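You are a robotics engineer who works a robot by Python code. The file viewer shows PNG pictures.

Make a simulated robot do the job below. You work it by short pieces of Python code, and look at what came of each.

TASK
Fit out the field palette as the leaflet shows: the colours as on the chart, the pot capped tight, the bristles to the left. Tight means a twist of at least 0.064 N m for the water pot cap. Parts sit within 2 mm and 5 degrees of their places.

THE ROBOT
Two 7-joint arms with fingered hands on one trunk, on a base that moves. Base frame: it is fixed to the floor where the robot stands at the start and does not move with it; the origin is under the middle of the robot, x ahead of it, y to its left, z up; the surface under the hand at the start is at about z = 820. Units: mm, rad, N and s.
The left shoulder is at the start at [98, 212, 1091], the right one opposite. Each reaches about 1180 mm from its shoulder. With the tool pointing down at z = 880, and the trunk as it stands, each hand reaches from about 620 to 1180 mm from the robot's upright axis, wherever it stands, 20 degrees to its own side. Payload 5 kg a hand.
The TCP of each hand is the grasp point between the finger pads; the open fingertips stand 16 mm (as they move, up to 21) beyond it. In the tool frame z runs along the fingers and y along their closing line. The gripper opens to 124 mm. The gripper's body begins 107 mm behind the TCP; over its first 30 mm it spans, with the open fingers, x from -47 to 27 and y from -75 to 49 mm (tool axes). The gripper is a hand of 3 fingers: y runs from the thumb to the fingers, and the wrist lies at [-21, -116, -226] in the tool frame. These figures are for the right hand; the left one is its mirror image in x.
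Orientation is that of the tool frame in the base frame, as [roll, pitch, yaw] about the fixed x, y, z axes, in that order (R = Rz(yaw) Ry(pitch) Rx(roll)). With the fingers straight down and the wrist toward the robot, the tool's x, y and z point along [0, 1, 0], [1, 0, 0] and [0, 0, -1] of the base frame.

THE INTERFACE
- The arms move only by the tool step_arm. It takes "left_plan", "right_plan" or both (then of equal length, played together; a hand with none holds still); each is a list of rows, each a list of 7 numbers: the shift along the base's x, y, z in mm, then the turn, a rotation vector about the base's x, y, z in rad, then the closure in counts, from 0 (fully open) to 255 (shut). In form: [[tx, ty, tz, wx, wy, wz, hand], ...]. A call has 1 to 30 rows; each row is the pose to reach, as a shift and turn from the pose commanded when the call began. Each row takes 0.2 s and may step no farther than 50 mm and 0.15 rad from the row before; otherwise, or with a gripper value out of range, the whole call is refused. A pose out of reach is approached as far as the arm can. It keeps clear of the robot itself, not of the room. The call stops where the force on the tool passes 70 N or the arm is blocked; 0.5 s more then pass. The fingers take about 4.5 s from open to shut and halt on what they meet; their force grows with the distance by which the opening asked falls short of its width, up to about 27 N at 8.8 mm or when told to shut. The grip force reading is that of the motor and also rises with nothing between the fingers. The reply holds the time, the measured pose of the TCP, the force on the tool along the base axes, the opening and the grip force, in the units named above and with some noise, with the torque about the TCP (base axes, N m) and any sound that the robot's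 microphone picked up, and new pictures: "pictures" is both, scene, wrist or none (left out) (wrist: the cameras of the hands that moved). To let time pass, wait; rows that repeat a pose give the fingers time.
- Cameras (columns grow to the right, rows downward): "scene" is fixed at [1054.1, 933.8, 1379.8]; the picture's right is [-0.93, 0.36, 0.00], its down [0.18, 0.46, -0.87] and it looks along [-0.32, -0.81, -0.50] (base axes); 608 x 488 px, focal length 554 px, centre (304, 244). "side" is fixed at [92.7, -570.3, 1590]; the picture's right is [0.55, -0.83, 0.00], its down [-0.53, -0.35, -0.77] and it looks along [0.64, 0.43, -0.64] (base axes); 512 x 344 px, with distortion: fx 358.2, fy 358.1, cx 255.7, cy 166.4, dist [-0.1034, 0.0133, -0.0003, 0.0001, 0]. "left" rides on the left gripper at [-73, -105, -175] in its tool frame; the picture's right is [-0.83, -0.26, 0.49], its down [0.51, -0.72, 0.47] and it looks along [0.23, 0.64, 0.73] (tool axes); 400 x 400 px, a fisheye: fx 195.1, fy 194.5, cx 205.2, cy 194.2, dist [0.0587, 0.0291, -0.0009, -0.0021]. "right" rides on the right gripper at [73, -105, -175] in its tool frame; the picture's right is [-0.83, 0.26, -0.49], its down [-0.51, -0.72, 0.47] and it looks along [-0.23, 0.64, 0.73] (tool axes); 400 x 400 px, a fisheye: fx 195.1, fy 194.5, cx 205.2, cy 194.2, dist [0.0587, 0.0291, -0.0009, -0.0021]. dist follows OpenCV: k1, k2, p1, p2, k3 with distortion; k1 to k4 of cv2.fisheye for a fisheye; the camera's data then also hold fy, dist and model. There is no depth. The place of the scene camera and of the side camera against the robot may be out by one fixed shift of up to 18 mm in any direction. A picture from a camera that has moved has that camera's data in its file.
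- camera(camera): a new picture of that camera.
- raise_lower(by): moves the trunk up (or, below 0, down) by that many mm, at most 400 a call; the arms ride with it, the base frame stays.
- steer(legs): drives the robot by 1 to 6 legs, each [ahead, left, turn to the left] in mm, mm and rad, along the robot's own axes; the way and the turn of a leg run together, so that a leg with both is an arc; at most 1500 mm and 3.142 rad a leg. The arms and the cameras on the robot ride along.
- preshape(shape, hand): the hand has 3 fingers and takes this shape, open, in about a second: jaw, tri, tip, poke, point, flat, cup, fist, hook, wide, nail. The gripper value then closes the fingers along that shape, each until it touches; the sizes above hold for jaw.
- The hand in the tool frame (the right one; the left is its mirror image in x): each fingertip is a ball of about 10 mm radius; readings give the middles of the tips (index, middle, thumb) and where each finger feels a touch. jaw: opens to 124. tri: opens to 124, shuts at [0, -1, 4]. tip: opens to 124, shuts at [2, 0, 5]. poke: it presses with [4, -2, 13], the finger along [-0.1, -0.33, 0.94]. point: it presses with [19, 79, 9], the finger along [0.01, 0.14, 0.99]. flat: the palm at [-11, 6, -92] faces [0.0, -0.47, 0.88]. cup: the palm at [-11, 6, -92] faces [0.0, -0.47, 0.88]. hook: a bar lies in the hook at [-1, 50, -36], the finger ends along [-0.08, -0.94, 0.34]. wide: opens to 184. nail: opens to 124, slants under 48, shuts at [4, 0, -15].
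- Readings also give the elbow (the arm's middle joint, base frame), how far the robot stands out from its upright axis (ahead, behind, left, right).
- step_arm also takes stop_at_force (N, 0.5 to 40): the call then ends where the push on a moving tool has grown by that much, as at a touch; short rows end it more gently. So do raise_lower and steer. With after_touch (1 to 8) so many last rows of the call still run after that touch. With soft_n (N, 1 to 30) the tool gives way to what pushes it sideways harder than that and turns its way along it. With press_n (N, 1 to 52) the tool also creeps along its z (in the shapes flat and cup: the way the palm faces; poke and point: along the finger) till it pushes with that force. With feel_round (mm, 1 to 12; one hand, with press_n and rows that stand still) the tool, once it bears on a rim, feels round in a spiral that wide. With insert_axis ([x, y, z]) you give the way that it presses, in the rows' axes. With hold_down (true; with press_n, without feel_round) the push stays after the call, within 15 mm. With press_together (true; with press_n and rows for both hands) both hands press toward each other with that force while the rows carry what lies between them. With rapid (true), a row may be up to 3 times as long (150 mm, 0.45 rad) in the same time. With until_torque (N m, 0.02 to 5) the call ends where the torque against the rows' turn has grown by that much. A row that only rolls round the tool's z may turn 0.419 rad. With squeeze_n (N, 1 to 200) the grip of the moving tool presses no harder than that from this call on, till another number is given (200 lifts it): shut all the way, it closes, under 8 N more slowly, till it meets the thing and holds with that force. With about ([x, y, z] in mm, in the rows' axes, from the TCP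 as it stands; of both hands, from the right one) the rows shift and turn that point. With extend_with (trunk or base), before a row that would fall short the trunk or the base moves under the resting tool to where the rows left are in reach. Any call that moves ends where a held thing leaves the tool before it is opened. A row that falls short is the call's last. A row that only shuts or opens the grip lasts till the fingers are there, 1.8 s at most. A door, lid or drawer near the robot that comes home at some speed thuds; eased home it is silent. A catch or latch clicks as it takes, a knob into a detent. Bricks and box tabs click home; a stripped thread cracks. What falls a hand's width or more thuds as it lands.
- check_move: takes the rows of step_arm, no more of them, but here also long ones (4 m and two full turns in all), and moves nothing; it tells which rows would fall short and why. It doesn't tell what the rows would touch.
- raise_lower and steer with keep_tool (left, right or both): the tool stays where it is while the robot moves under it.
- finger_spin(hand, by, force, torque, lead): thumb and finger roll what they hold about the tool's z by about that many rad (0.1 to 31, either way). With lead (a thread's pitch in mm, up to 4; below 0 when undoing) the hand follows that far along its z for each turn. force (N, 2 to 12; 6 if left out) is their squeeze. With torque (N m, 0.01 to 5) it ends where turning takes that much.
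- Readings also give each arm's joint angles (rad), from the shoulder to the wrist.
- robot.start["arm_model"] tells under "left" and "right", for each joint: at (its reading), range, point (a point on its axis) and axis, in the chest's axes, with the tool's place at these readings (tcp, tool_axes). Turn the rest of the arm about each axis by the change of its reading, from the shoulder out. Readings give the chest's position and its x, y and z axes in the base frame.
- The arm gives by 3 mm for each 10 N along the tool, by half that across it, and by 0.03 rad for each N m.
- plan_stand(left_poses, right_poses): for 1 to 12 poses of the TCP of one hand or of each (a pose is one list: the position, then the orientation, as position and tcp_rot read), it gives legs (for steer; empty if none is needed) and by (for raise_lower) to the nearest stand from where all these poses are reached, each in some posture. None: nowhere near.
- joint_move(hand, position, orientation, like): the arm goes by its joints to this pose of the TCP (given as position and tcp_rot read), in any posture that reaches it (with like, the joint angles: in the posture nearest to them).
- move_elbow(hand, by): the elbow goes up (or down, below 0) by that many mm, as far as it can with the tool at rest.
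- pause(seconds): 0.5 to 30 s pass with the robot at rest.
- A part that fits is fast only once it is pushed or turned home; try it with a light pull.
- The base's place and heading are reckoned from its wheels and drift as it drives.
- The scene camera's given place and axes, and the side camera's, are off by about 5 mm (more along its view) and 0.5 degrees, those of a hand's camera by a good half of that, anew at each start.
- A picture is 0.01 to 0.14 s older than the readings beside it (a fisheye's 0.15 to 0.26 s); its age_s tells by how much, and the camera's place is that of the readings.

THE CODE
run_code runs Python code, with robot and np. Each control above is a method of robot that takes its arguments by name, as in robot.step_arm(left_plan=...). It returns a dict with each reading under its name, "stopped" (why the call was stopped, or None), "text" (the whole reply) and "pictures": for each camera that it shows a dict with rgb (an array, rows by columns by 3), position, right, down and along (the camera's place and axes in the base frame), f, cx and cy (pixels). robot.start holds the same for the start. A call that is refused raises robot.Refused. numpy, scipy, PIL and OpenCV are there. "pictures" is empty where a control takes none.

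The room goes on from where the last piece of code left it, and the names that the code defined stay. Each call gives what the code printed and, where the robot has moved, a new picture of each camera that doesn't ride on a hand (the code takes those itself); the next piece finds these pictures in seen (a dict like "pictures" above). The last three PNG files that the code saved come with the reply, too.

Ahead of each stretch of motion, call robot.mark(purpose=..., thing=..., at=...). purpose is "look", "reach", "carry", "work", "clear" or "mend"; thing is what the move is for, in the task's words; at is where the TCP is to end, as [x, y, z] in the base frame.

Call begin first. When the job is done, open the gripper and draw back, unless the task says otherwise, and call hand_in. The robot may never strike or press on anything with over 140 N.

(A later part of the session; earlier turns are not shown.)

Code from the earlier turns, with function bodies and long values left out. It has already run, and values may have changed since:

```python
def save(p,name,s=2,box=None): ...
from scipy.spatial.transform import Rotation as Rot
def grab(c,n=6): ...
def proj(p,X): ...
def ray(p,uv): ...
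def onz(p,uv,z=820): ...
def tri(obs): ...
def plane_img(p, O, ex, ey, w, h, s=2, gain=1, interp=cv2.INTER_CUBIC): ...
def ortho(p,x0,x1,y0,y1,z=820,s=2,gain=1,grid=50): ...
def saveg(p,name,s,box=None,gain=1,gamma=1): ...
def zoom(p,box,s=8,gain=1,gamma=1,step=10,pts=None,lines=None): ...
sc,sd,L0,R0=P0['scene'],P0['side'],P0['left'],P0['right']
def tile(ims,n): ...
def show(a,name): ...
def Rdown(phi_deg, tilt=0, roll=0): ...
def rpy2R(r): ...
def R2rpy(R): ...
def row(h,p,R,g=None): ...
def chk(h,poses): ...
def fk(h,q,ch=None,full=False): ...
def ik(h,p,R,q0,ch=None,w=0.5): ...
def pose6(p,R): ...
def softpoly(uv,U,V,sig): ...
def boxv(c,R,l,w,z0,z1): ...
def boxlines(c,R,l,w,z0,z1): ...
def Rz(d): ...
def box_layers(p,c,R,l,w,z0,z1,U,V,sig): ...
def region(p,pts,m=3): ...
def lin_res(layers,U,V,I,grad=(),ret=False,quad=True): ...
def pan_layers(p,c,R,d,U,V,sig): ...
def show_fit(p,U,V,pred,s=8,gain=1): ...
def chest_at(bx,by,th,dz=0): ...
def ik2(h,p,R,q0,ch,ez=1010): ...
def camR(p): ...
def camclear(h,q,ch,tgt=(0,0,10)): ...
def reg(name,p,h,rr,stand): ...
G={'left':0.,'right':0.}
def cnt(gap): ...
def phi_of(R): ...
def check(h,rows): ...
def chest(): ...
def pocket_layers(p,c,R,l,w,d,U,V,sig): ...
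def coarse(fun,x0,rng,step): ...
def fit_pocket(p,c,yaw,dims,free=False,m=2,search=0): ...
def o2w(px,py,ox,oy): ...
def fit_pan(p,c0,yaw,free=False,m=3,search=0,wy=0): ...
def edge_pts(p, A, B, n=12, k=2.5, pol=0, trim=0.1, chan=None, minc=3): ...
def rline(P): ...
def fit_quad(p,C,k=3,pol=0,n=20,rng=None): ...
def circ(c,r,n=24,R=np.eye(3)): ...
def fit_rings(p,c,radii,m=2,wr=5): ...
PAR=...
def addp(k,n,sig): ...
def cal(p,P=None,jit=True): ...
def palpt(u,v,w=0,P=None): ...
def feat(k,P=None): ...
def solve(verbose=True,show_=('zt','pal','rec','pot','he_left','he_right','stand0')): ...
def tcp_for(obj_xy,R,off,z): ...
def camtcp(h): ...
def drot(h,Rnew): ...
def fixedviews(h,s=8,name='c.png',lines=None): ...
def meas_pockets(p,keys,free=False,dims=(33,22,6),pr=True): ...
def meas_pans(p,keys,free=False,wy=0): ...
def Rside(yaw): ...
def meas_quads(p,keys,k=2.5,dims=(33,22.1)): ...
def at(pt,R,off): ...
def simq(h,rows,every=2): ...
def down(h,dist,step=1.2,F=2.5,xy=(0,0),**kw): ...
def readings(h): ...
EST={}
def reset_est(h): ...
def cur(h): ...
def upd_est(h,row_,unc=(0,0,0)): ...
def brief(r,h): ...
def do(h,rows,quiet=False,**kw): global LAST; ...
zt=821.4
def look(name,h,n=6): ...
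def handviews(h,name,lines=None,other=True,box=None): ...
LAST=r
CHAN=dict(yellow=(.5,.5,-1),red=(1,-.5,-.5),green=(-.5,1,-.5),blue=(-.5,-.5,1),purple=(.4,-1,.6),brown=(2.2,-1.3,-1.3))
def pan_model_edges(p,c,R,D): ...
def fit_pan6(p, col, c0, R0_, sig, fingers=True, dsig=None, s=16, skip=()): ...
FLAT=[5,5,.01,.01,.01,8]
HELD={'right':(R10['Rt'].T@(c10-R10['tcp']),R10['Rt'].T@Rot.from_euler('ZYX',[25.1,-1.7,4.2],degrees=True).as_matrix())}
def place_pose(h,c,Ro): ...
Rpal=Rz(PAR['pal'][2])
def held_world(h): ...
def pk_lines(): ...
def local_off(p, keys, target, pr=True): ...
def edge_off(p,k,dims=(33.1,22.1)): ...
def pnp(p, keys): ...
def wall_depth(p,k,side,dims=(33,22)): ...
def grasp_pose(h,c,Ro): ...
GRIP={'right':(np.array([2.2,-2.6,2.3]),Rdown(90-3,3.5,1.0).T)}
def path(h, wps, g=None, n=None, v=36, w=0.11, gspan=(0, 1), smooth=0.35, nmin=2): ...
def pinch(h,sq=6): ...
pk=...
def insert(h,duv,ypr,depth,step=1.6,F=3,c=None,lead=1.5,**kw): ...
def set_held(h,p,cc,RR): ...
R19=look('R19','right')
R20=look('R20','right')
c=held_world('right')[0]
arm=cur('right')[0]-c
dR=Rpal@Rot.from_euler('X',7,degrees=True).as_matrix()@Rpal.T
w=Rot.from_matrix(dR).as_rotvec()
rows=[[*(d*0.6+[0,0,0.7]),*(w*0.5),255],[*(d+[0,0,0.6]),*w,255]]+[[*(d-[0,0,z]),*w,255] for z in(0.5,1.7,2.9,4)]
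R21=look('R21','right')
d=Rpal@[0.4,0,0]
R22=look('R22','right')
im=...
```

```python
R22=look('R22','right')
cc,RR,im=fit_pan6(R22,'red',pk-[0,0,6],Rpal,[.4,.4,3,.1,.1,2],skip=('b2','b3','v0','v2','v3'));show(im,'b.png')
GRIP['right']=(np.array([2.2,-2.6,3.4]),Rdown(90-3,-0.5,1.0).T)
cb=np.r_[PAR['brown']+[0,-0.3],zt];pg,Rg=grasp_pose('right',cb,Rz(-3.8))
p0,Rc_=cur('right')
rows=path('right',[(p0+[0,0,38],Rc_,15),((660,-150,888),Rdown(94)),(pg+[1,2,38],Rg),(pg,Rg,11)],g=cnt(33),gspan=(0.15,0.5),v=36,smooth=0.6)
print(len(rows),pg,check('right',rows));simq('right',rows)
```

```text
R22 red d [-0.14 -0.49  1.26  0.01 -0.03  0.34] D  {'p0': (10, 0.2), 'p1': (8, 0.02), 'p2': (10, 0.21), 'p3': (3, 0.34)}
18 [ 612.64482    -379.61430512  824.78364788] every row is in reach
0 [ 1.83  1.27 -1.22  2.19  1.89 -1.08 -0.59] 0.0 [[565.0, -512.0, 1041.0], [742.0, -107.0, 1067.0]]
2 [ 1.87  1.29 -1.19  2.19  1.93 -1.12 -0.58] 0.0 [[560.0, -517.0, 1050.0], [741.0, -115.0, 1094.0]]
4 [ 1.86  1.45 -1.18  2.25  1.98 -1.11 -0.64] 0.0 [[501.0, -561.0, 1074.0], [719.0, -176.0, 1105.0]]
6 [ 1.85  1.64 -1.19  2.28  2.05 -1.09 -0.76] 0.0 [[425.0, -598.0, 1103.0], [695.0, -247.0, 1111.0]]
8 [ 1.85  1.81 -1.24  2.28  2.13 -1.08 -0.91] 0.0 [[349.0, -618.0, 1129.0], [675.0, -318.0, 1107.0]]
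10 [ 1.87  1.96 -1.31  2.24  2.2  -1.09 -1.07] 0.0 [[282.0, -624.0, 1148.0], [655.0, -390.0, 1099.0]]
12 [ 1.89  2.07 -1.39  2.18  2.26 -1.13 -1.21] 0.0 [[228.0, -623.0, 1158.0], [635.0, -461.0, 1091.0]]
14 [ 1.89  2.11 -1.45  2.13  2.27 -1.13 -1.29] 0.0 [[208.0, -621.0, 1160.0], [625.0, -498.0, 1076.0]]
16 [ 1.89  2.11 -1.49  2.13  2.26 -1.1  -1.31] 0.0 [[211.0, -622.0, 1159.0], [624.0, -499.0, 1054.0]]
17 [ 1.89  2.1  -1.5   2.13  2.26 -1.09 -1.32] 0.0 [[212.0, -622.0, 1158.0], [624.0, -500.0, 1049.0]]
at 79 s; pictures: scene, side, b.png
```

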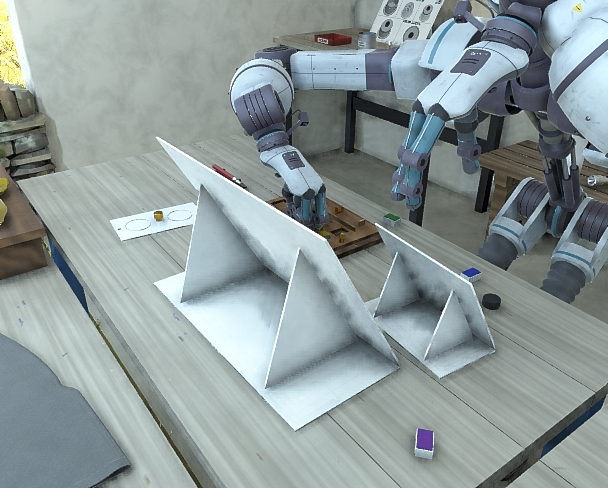

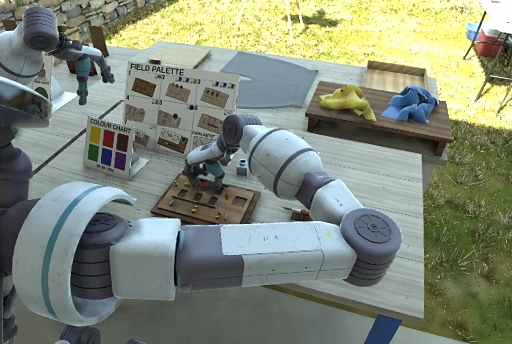

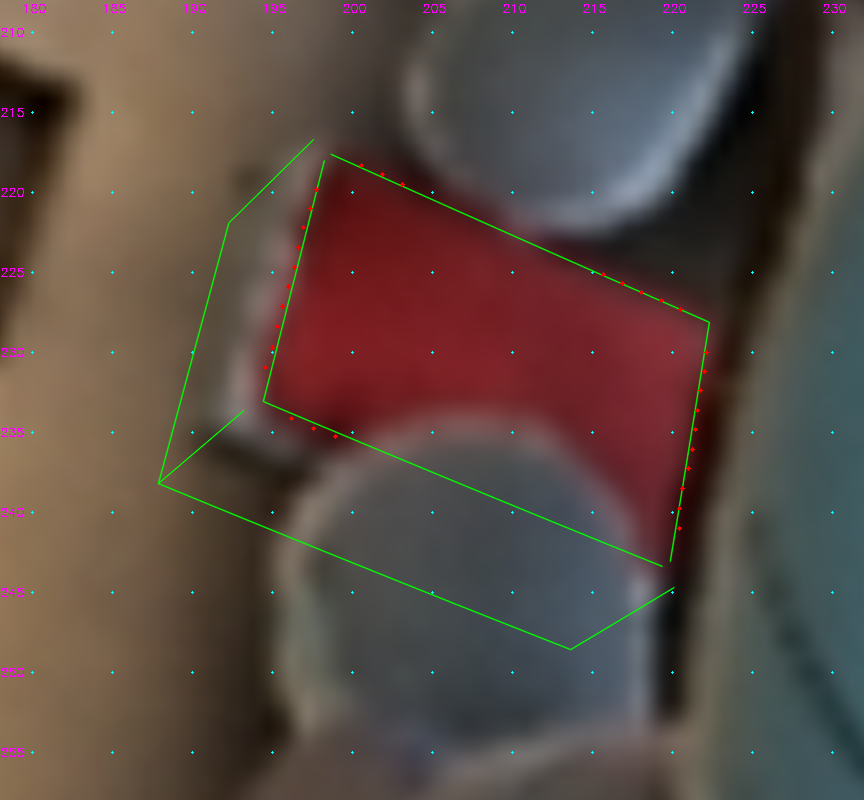

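```python
r=do('right',[[0,0,0.7,0,0,0,cnt(27)],[0,0,1.5,0,0,0,cnt(27)],[0,0,2.5,0,0,0,cnt(27)]])
R23=look('R23','right')
cc,RR,im=fit_pan6(R23,'red',pk-[0,0,6],Rpal,[.4,.4,3,.1,.1,2],skip=('b2','b3','v0','v2','v3'));show(im,'b.png')
if r['right_finger_gap']>19:
    robot.mark(purpose='reach',thing='brown pan',at=[float(v) for v in pg])
    p0,Rc_=cur('right')
    rows=path('right',[(p0+[0,0,36],Rc_,15),((660,-150,888),Rdown(94)),(pg+[1,2,38],Rg),(pg,Rg,11)],g=cnt(33),gspan=(0.15,0.5),v=36,smooth=0.6)
    r=do('right',rows)
    R24=handviews('right','R24',boxlines(cb,Rz(-3.8),32,21,0,14),other=False)
    fixedviews('right',lines=boxlines(cb,Rz(-3.8),32,21,0,14))
```

```text
right t 80.7 stop: None pos [688.0, 6.4, 842.4] phi 100.61 z [-0.055  0.018 -0.998] F [-0.5, 0.2, 0.7] T [0.01, 0.01, 0.02] gap 26.9 gf 0.0
   tips [[4.7, 23.9, -14.5], [-13.9, -4.0, -57.0], [2.6, -24.9, -15.9]] q [1.827, 1.269, -1.22, 2.185, 1.88, -1.073, -0.59] elbow [566.7, -512.5, 1036.1] chest [169.2, 45.1, 1103.3]
    {"right joints allow a turn about the tool's z of": [1.396, -2.967]}
   EST [687.19   6.8  841.72] phi 100.60 [-0.055  0.018 -0.998] cam [686.6   7.1 842.2] fk [687.7   6.7 841.5]
   innov [ 0.14 -0.06  0.78]
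R23 red d [-0.25 -0.1   0.61 -0.01 -0.02  0.72] D  {'p0': (10, 0.12), 'p1': (17, -0.04), 'p2': (10, 0.2), 'p3': (4, -0.16)}
right t 84.8 stop: None pos [612.5, -378.1, 824.8] phi 83.02 z [-0.015  0.012 -1.   ] F [0.2, 0.1, -0.2] T [-0.01, 0.02, -0.03] gap 31.4 gf 0.2
   tips [[3.9, 26.8, -13.5], [-13.9, -4.0, -57.0], [2.3, -27.0, -15.8]] q [1.861, 2.105, -1.494, 2.131, 2.271, -1.072, -1.332] elbow [215.7, -623.3, 1166.1] chest [169.1, 45.1, 1103.8]
    {"right joints allow a turn about the tool's z of": [0.873, -2.443]}
   EST [ 612.58 -379.28  824.84] phi 83.11 [-0.016  0.012 -1.   ] cam [ 612.3 -378.9  825.1] fk [ 612.1 -378.9  823.2]
   innov [-0.23  1.13  0.18]
at 85 s; pictures: scene, side, b.png, a.png, c.png
```

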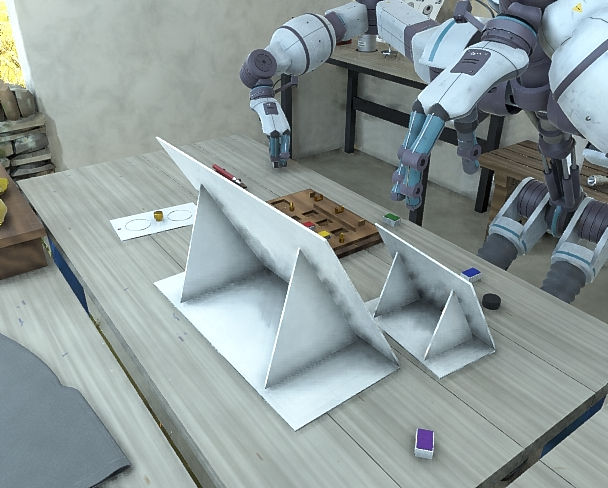

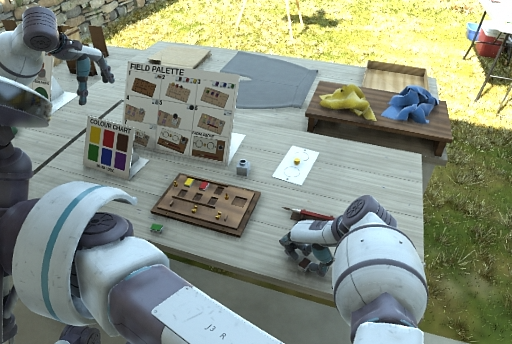

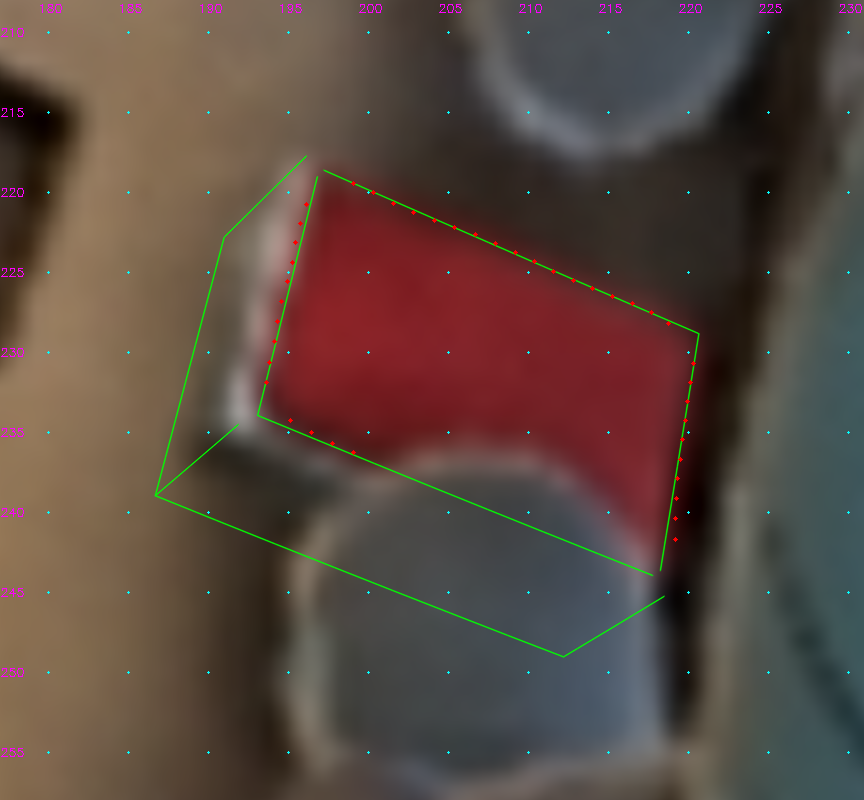

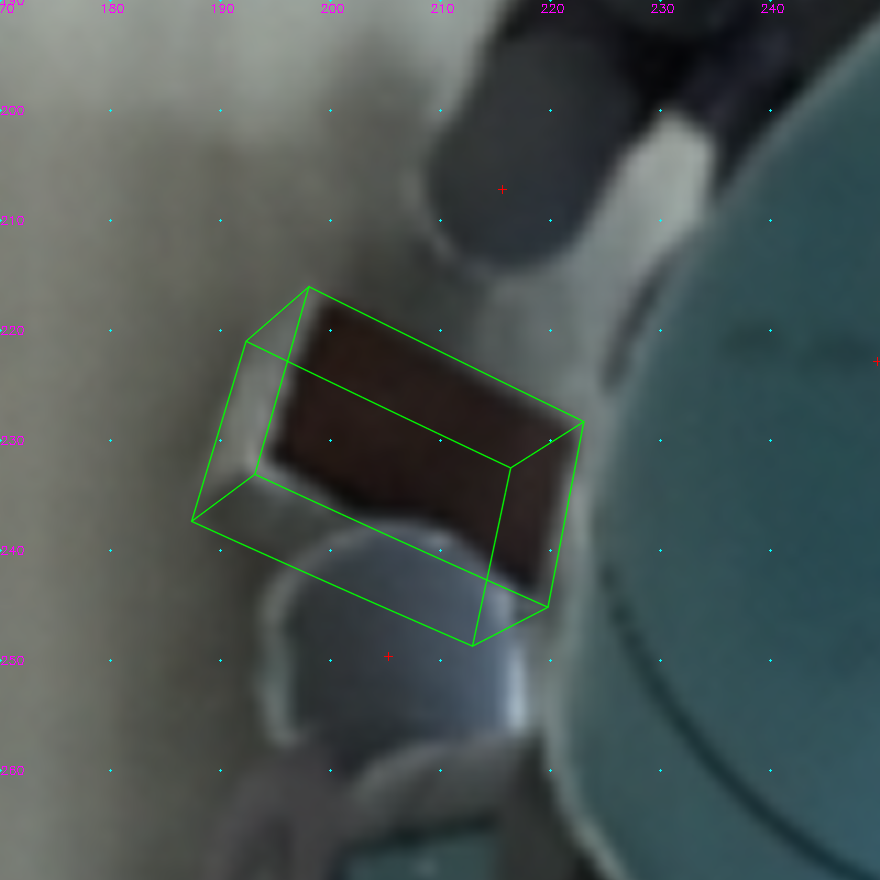

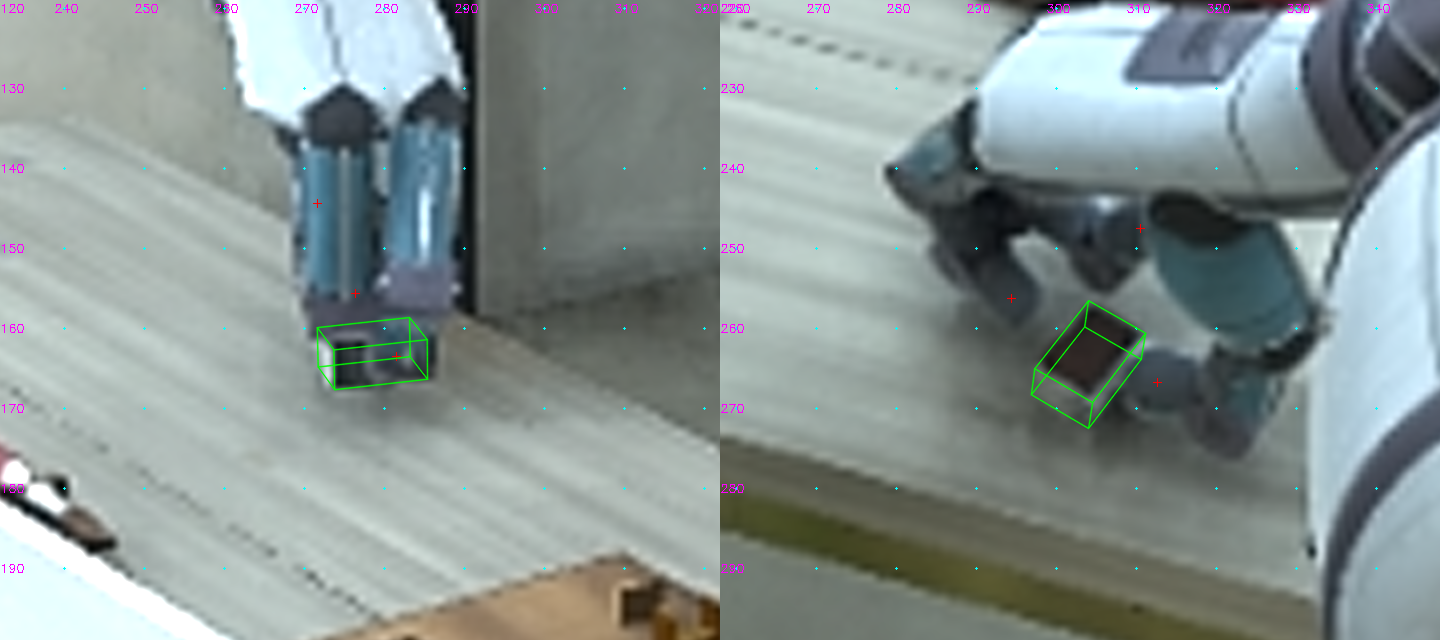

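```python
CHAN['brown']=(1.6,-1.2,-1.2)
if pinch('right'):
    R25=look('R25','right');c_,R_,im0=fit_pan6(R25,'brown',cb,Rz(-3.8),[3,3,.2,2,1,4],s=14);set_held('right',R25,c_,R_)
    print(HELD['right'][0])
    HELD['right']=(HELD['right'][0],Rdown(90-3.3,-1.5,1.0).T)
    pk=feat('p13');p0,Rc_=cur('right');pe,Re=place_pose('right',pk+[0,0,5.5],Rpal)
    robot.mark(purpose='carry',thing='brown pan',at=[float(v) for v in pe-[0,0,9]])
    rows=path('right',[(p0+[0,0,30],Rc_,12),((670,-220,880),Rdown(92,-1,1)),(pe+[0,-4,26],Re),(pe,Re,8)],v=26,smooth=0.8)
    print(len(rows),check('right',rows))
    r=do('right',rows)
    R26=look('R26','right')
    show(zoom(cal(R26),(110,160,260,330),6,2.4,lines=pk_lines()),'a.png')
    cc,RR,im=fit_pan6(R26,'brown',*held_world('right'),[2,1,.5,3,2,2],s=14);show(np.hstack([im0,im]),'b.png')
    o=local_off(R26,['p22','p23','rec'],pk);edge_off(R26,'p13');print(pnp(R26,['p21','p22','p23','rec']).round(2))
    print('pan rel. pocket',Rpal.T@(cc-pk-o),Rot.from_matrix(Rpal.T@RR).as_euler('ZYX',degrees=True))
```

```text
right t 86.5 stop: None pos [612.8, -378.2, 824.4] phi 83.02 z [-0.015  0.012 -1.   ] F [0.4, -0.5, 1.5] T [-0.06, -0.01, 0.0] gap 12.8 gf 6.3
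   tips [[6.7, 14.8, -14.6], [-13.4, -5.3, -63.9], [3.0, -20.9, -16.3]] q [1.861, 2.105, -1.492, 2.131, 2.271, -1.072, -1.33] elbow [215.7, -623.3, 1166.1] chest [169.0, 45.2, 1103.8]
    {'left_mean force': [0.0, 0.08, -0.13], 'right_mean force': [0.09, 0.06, 0.44], 'right_touch': [[2.2, 7.9, -7.5], None, [-0.2, -14.0, -7.5]], "right joints allow a turn about the tool's z of": [0.873, -2.443]}
   EST [ 612.63 -379.21  825.04] phi 83.09 [-0.015  0.012 -1.   ] cam [ 612.8 -379.8  826.8] fk [ 612.6 -378.9  823.9]
   innov [0.24 0.31 0.75]
width 21.9 contact z [832.7, 832.4]
R25 brown d [ 0.01  0.03  0.05  0.5  -0.58 -0.39] D  {'p0': (9, 0.1), 'p1': (9, 0.02), 'p2': (10, -0.05), 'b2': (10, -0.03), 'v2': (4, -0.06), 'p3': (2, 0.21), 'b3': (4, 0.1), 'v3': (4, -0.14)}
[ 2.12360989 -2.97703956  3.59854017]
21 every row is in reach
right t 91.1 stop: None pos [700.7, -42.0, 847.8] phi 101.06 z [-0.026  0.023 -0.999] F [0.9, -0.8, -1.0] T [-0.03, 0.0, 0.03] gap 11.7 gf 6.0
   tips [[5.7, 14.5, -13.2], [-12.7, -2.3, -70.4], [3.2, -21.6, -16.3]] q [1.831, 1.368, -1.22, 2.173, 1.951, -1.082, -0.728] elbow [532.5, -543.2, 1059.0] chest [169.1, 45.1, 1103.5]
    {'right_touch': [[0.3, 6.8, -5.7], None, [-2.1, -13.2, -5.8]], "right joints allow a turn about the tool's z of": [1.222, -2.793]}
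   EST [700.33 -41.33 848.88] phi 101.12 [-0.023  0.023 -0.999] cam [700.3 -42.3 849.7] fk [699.9 -40.9 847.4]
   innov [ 0.25 -1.23 -0.17]
R26 brown d [ 1.21 -0.27 -0.63  5.8  -8.36  0.58] D  {'p0': (8, -0.56), 'p1': (3, -0.11), 'p2': (10, 0.01), 'b2': (11, -0.3), 'p3': (2, 0.57), 'b3': (4, -0.09), 'v3': (3, -0.61)}
   p22 [-0.51  0.08] [33.8 21.6 32.3 21.8] [0.1, 0.1, 0.17, 0.1]
   p23 [-0.25  0.25] [32.3 22.3 33.4 21.7] [0.1, 0.14, 0.19, 0.14]
   rec [-0.63  0.47] [38.1 38.2 38.1 37.9] [0.1, 0.1, 0.11, 0.1]
   p13 right(v) [0.37]
   p13 far(u) []
   p13 left(v) [0.57]
   p13 near(u) [-0.63, -0.84, -0.64, -0.62, -0.72, -0.63, -0.93, -0.72, -0.85, -0.66]
[700.79 -41.87 849.69]
pan rel. pocket [ 1.59348841 -0.91376629  4.81085333] [ 0.07716457 -8.32166759  5.84988048]
at 91 s; pictures: scene, side, a.png, b.png
```

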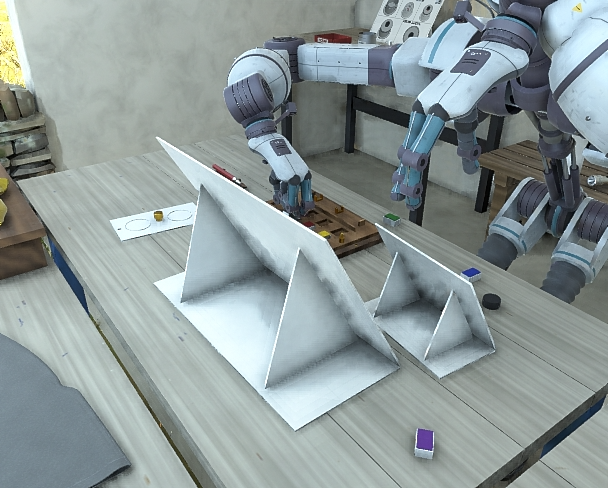

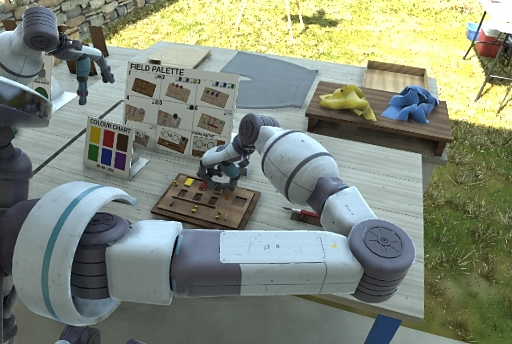

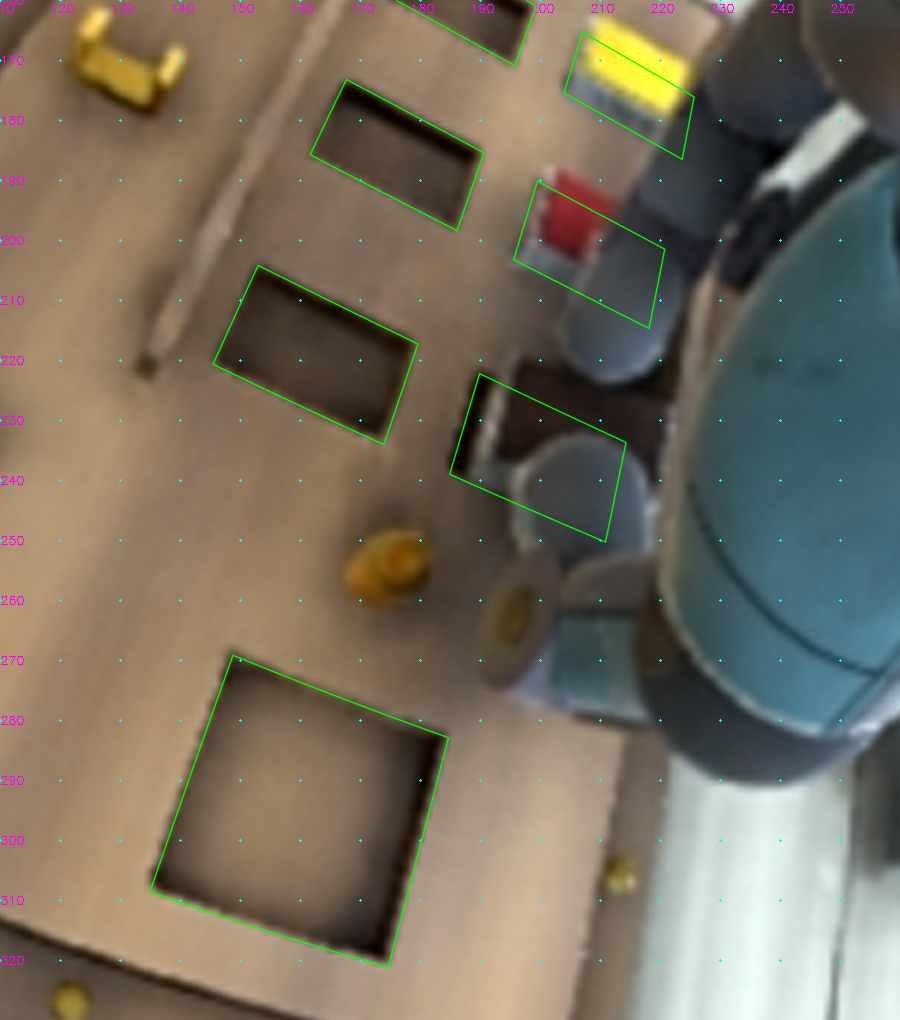

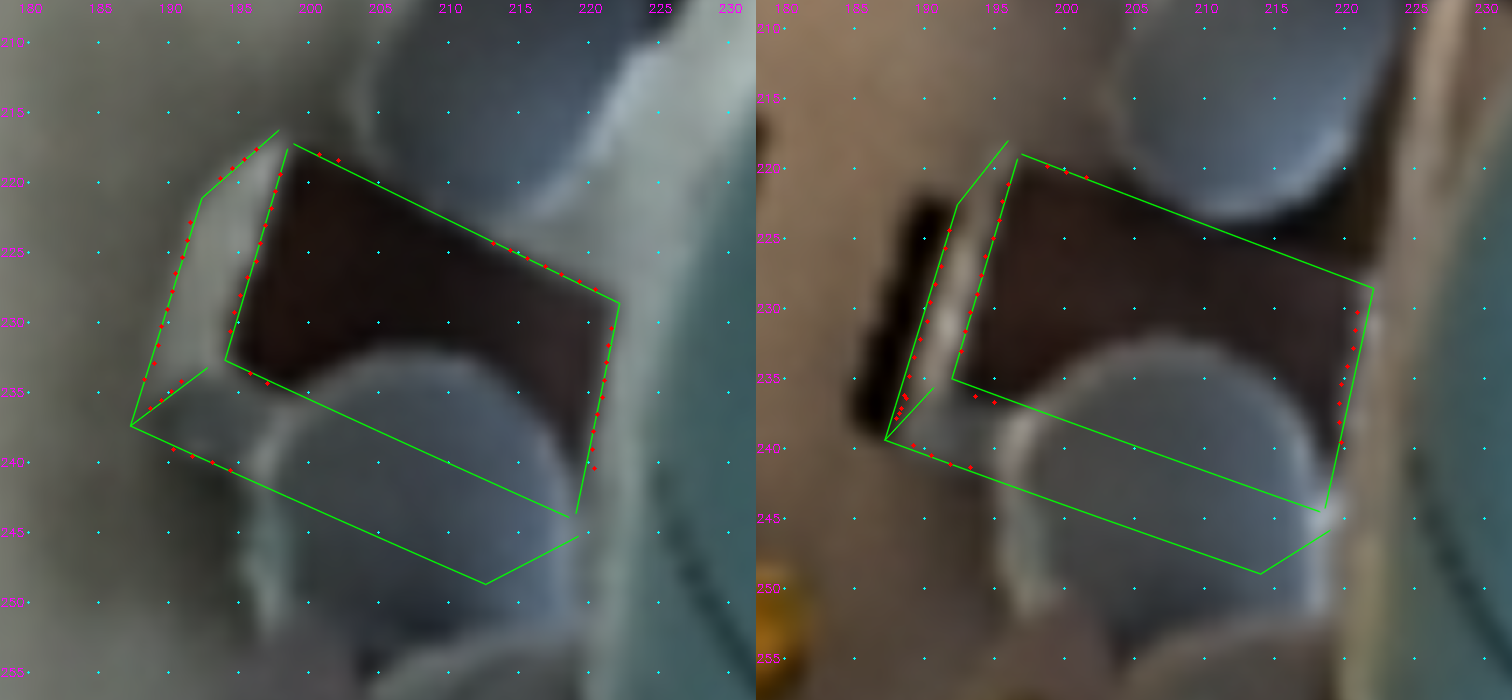

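```python
ims=[]
for ch_ in[(1.6,-1.2,-1.2),(-.4,-.4,-.4),(2.2,-1.3,-1.3)]:
    CHAN['brown']=ch_
    c2,R2_,im=fit_pan6(R26,'brown',cc-[0,0,0.3],RR,[2,2,.4,5,5,1.5],s=12);ims.append(im)
    print('pan rel. pocket',Rpal.T@(c2-pk-o),Rot.from_matrix(Rpal.T@R2_).as_euler('ZYX',degrees=True))
    print('touch in pan frame',[(R2_.T@(R26['tcp']+R26['Rt']@np.array(t)-c2)).round(1) for t in LAST['right_touch'] if t])
show(np.hstack(ims),'b.png')
fixedviews('right',10,lines=boxlines(c2,R2_,32,21,0,14))
```

```text
R26 brown d [ 0.39  0.71 -0.24  1.72 -1.29  0.66] D  {'p0': (8, -0.49), 'p1': (4, 0.08), 'p2': (11, -0.09), 'b2': (11, -0.1), 'p3': (2, 0.31), 'b3': (4, 0.05), 'v3': (3, -0.71)}
pan rel. pocket [ 2.00497248 -0.18048423  4.40071925] [ 0.59187766 -9.67899996  7.49098642]
touch in pan frame [array([ 2.8, 10.2,  9. ]), array([ 3.7, -9.9, 11. ])]
R26 brown d [ 0.45  0.8  -0.1   2.09 -1.91  1.33] D  {'p0': (10, -0.2), 'p1': (4, 0.15), 'p2': (11, -0.05), 'b2': (11, -0.07), 'p3': (2, 0.42), 'b3': (4, 0.01), 'v3': (2, -0.82)}
pan rel. pocket [ 2.0379293  -0.10459319  4.5622891 ] [  1.18927838 -10.38033332   7.75942816]
touch in pan frame [array([ 2.9, 10.1,  8.8]), array([ 3.6, -9.9, 10.9])]
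R26 brown d [ 0.36  0.49 -0.26  1.36 -0.46  0.1 ] D  {'p0': (6, -0.82), 'p1': (4, 0.0), 'p2': (11, -0.05), 'b2': (11, -0.12), 'p3': (2, 0.1), 'b3': (4, -0.0), 'v3': (3, -0.72)}
pan rel. pocket [ 1.98309269 -0.40159815  4.35210265] [ 0.12536515 -8.7924615   7.20613901]
touch in pan frame [array([ 2.6, 10.4,  9.1]), array([ 3.7, -9.7, 11. ])]
at 91 s; pictures: b.png, c.png
```

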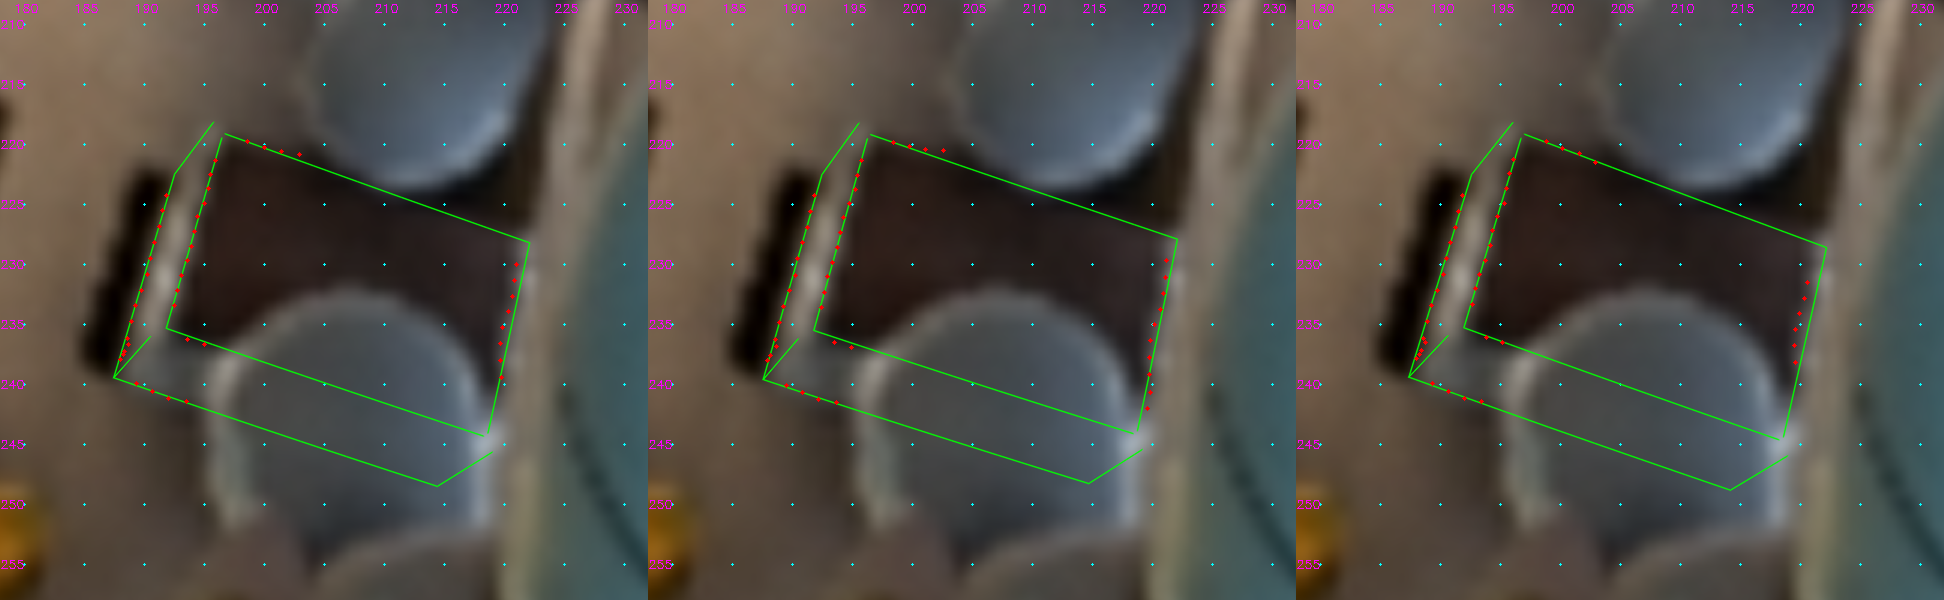

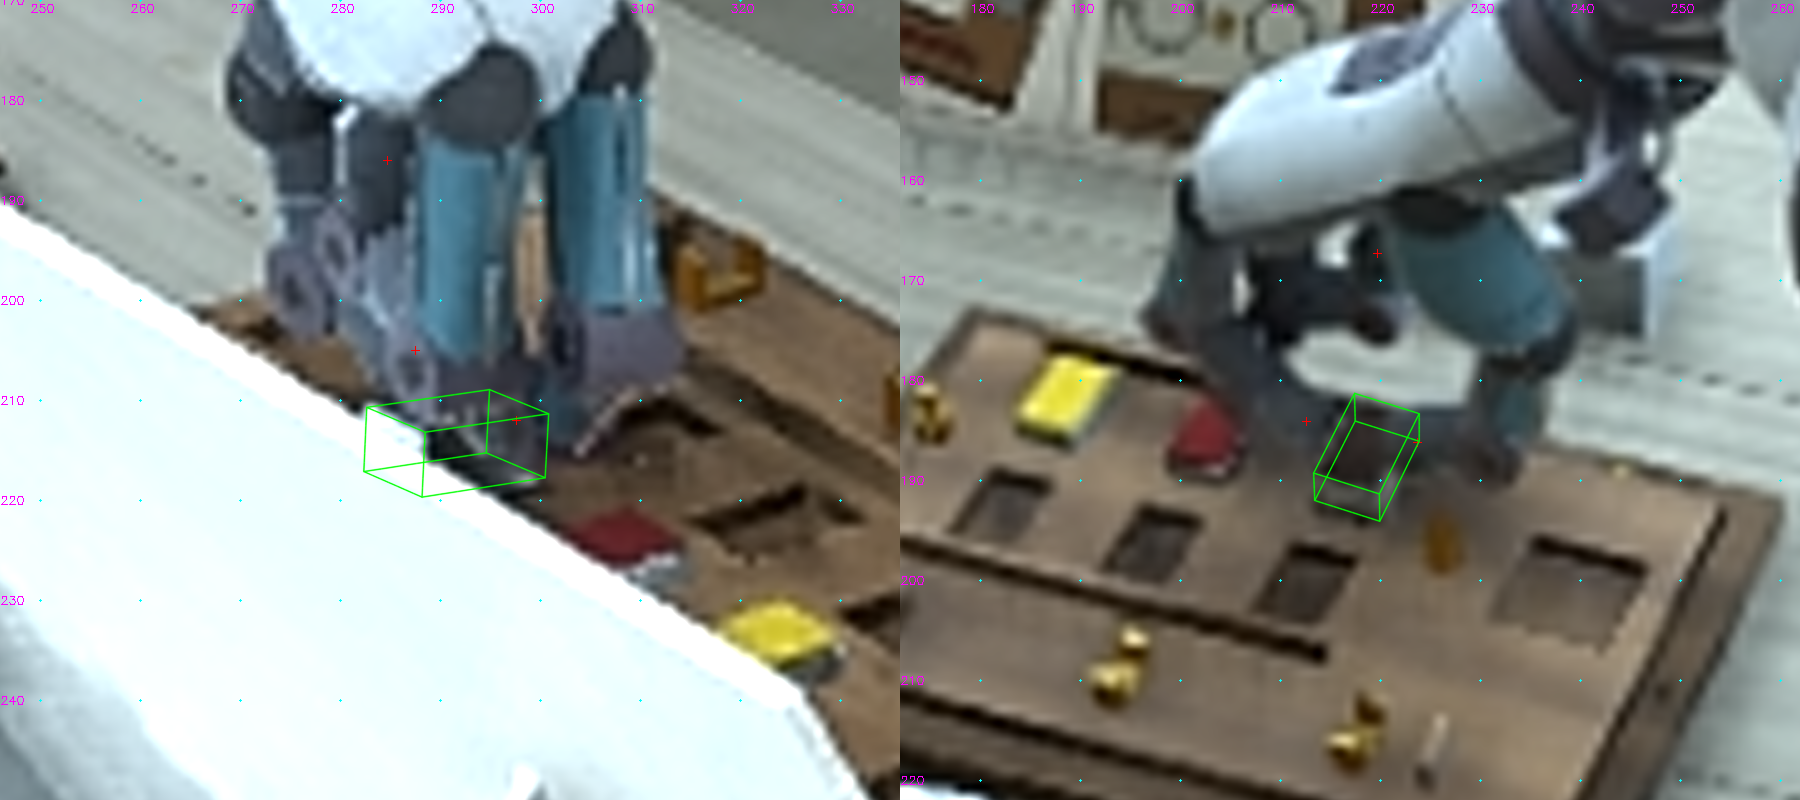

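```python
CHAN['brown']=(1.6,-1.2,-1.2)
c2=pk+o+Rpal@[2.0,-0.2,4.4];R2_=Rpal@Rot.from_euler('ZYX',[0.6,-9.5,7.4],degrees=True).as_matrix();set_held('right',R26,c2,R2_)
def insert(h,duv,ypr,depth,step=1.6,F=3,pre=0,**kw):
    n=int(np.ceil(depth/step));rows=[];c=held_world(h)[0]
    dR=Rpal@Rot.from_euler('ZYX',ypr,degrees=True).as_matrix()@Rpal.T;w=Rot.from_matrix(dR).as_rotvec()
    arm=cur(h)[0]-c;d=Rpal@[duv[0],duv[1],0]+dR@arm-arm
    for i in range(n+pre):
        f=min(1,(i+1)/(pre+1.2));z=depth*max(0,i+1-pre)/n
        rows.append([f*d[0],f*d[1],f*d[2]-z,*(f*w),G[h]])
    return do(h,rows,stop_at_force=F,**kw)
r=insert('right',(-1.9,0.45),(-0.5,8,-1.0),8.4,1.4,pre=1)
print('pan rel pocket',Rpal.T@(held_world('right')[0]-pk-o))
R27=look('R27','right');print(pnp(R27,['p21','p22','p23','rec']).round(2))
show(np.hstack([zoom(R26,(170,185,230,255),13,2.8,step=5),zoom(R27,(170,185,230,255),13,2.8,step=5)]),'a.png')
```

```text
right t 93.1 stop: stopped in row 8 (right hand): the force on the tool changed by as much as was asked; the commanded pose now lies on the row's line, as far along as the tool got pos [699.3, -43.0, 844.0] phi 100.57 z [-0.152 -0.028 -0.988] F [0.1, 0.0, 0.7] T [0.0, 0.01, 0.01] gap 11.8 gf 6.3
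   tips [[5.4, 13.8, -13.8], [-12.7, -2.3, -70.4], [3.6, -20.9, -16.7]] q [1.833, 1.312, -1.223, 2.103, 2.005, -1.183, -0.679] elbow [551.0, -523.6, 1047.2] chest [169.1, 45.1, 1103.5]
    {'right_touch': [[0.6, 6.8, -5.9], None, [-1.7, -14.1, -6.5]], "right joints allow a turn about the tool's z of": [3.142, -2.793], 'stopped in row 8 (right hand)': "the force on the tool changed by as much as was asked; the commanded pose now lies on the row's line, as far along as the tool got"}
   EST [698.99 -41.41 844.76] phi 100.59 [-0.152 -0.028 -0.988] cam [698.7 -41.1 845.5] fk [699.4 -40.6 843.4]
   innov [-0.   -0.92  4.47]
pan rel pocket [ 0.03841512 -0.0137139   0.47214973]
[699.28 -41.4  844.32]
at 93 s; pictures: scene, side, a.png
```

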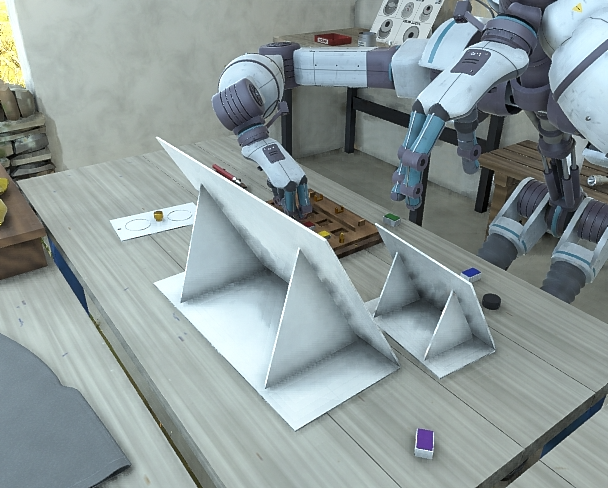

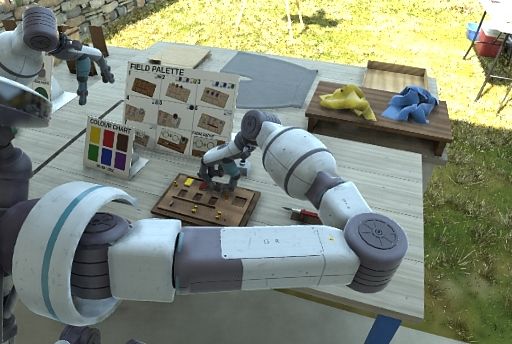

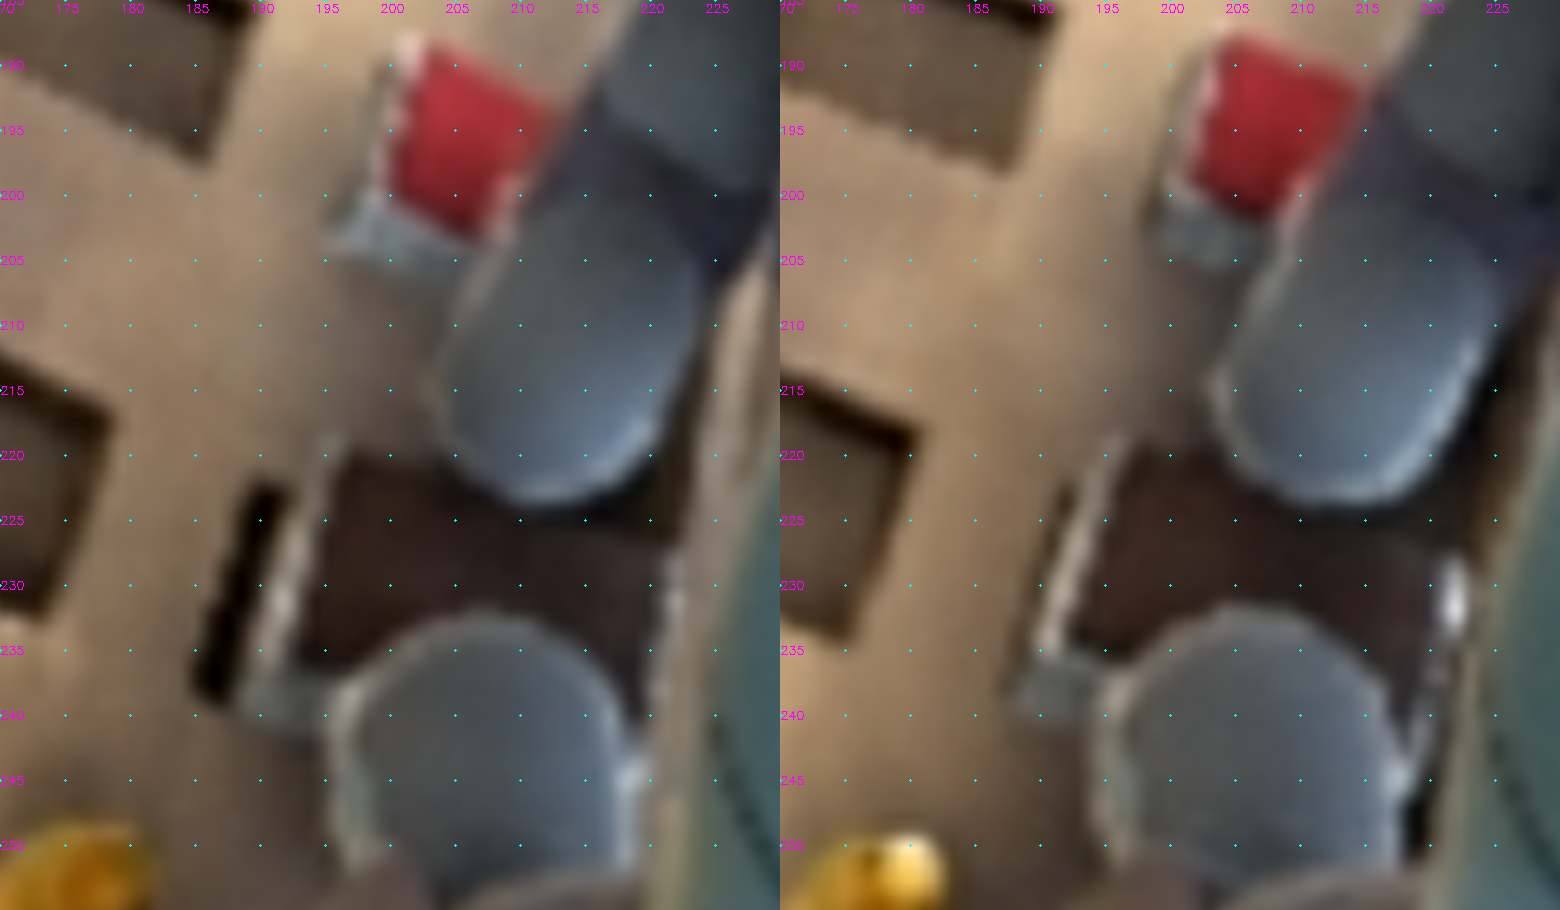

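```python
o=local_off(R27,['p22','p23','rec'],pk);edge_off(R27,'p13')
c3,R3_,im=fit_pan6(R27,'brown',*held_world('right'),[2,2,.4,3,3,1.5],s=16,skip=('b2',))
print('pan rel. pocket',Rpal.T@(c3-pk-o),Rot.from_matrix(Rpal.T@R3_).as_euler('ZYX',degrees=True))
print((Rpal.T@(boxv(c3,R3_,32,21,0,0)[[0,4,6,2]]-pk-o).T).T.round(2))
show(np.hstack([im,zoom(cal(R27),(178,208,232,258),16,3,step=5,lines=[boxlines(pk+o,Rpal,33,22,0,0)[0]])]),'b.png')
L27=look('tmp_o','left');u=proj(cal(L27),pk).astype(int);print(u)
fixedviews('right',10)
```

```text
p22 [0.06 0.45] [32.5 21.6 32.8 22.6] [0.15, 0.1, 0.13, 0.43]
   p23 [-0.16  0.45] [32.9 22.1 32.8 22.5] [0.1, 0.28, 0.19, 0.1]
   rec [-0.51  0.02] [38.3 37.6 38.  38.1] [0.1, 0.1, 0.23, 0.14]
   p13 right(v) []
   p13 far(u) [0.24, -0.17, 0.1, -0.37]
   p13 left(v) []
   p13 near(u) [-1.0, -1.19, -1.23, -1.42, -1.56, -1.38, -1.57, -1.31, -1.34, -1.37]
R27 brown d [-1.57 -1.23 -0.24 -3.27  5.13 -2.44] D  {'p0': (8, -0.14), 'p1': (6, 0.04), 'p2': (10, 0.0), 'v2': (3, 0.36), 'p3': (2, -0.16), 'b3': (4, 0.01), 'v3': (2, 0.57)}
pan rel. pocket [-1.75196392 -1.3162      0.05561743] [-1.7231944   3.75251082  3.15916694]
[[-18.06 -11.31   0.53]
 [ 13.85 -12.27  -1.57]
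 [ 14.56   8.68  -0.41]
 [-17.36   9.64   1.68]]
[446 204]
at 93 s; pictures: b.png, c.png
```

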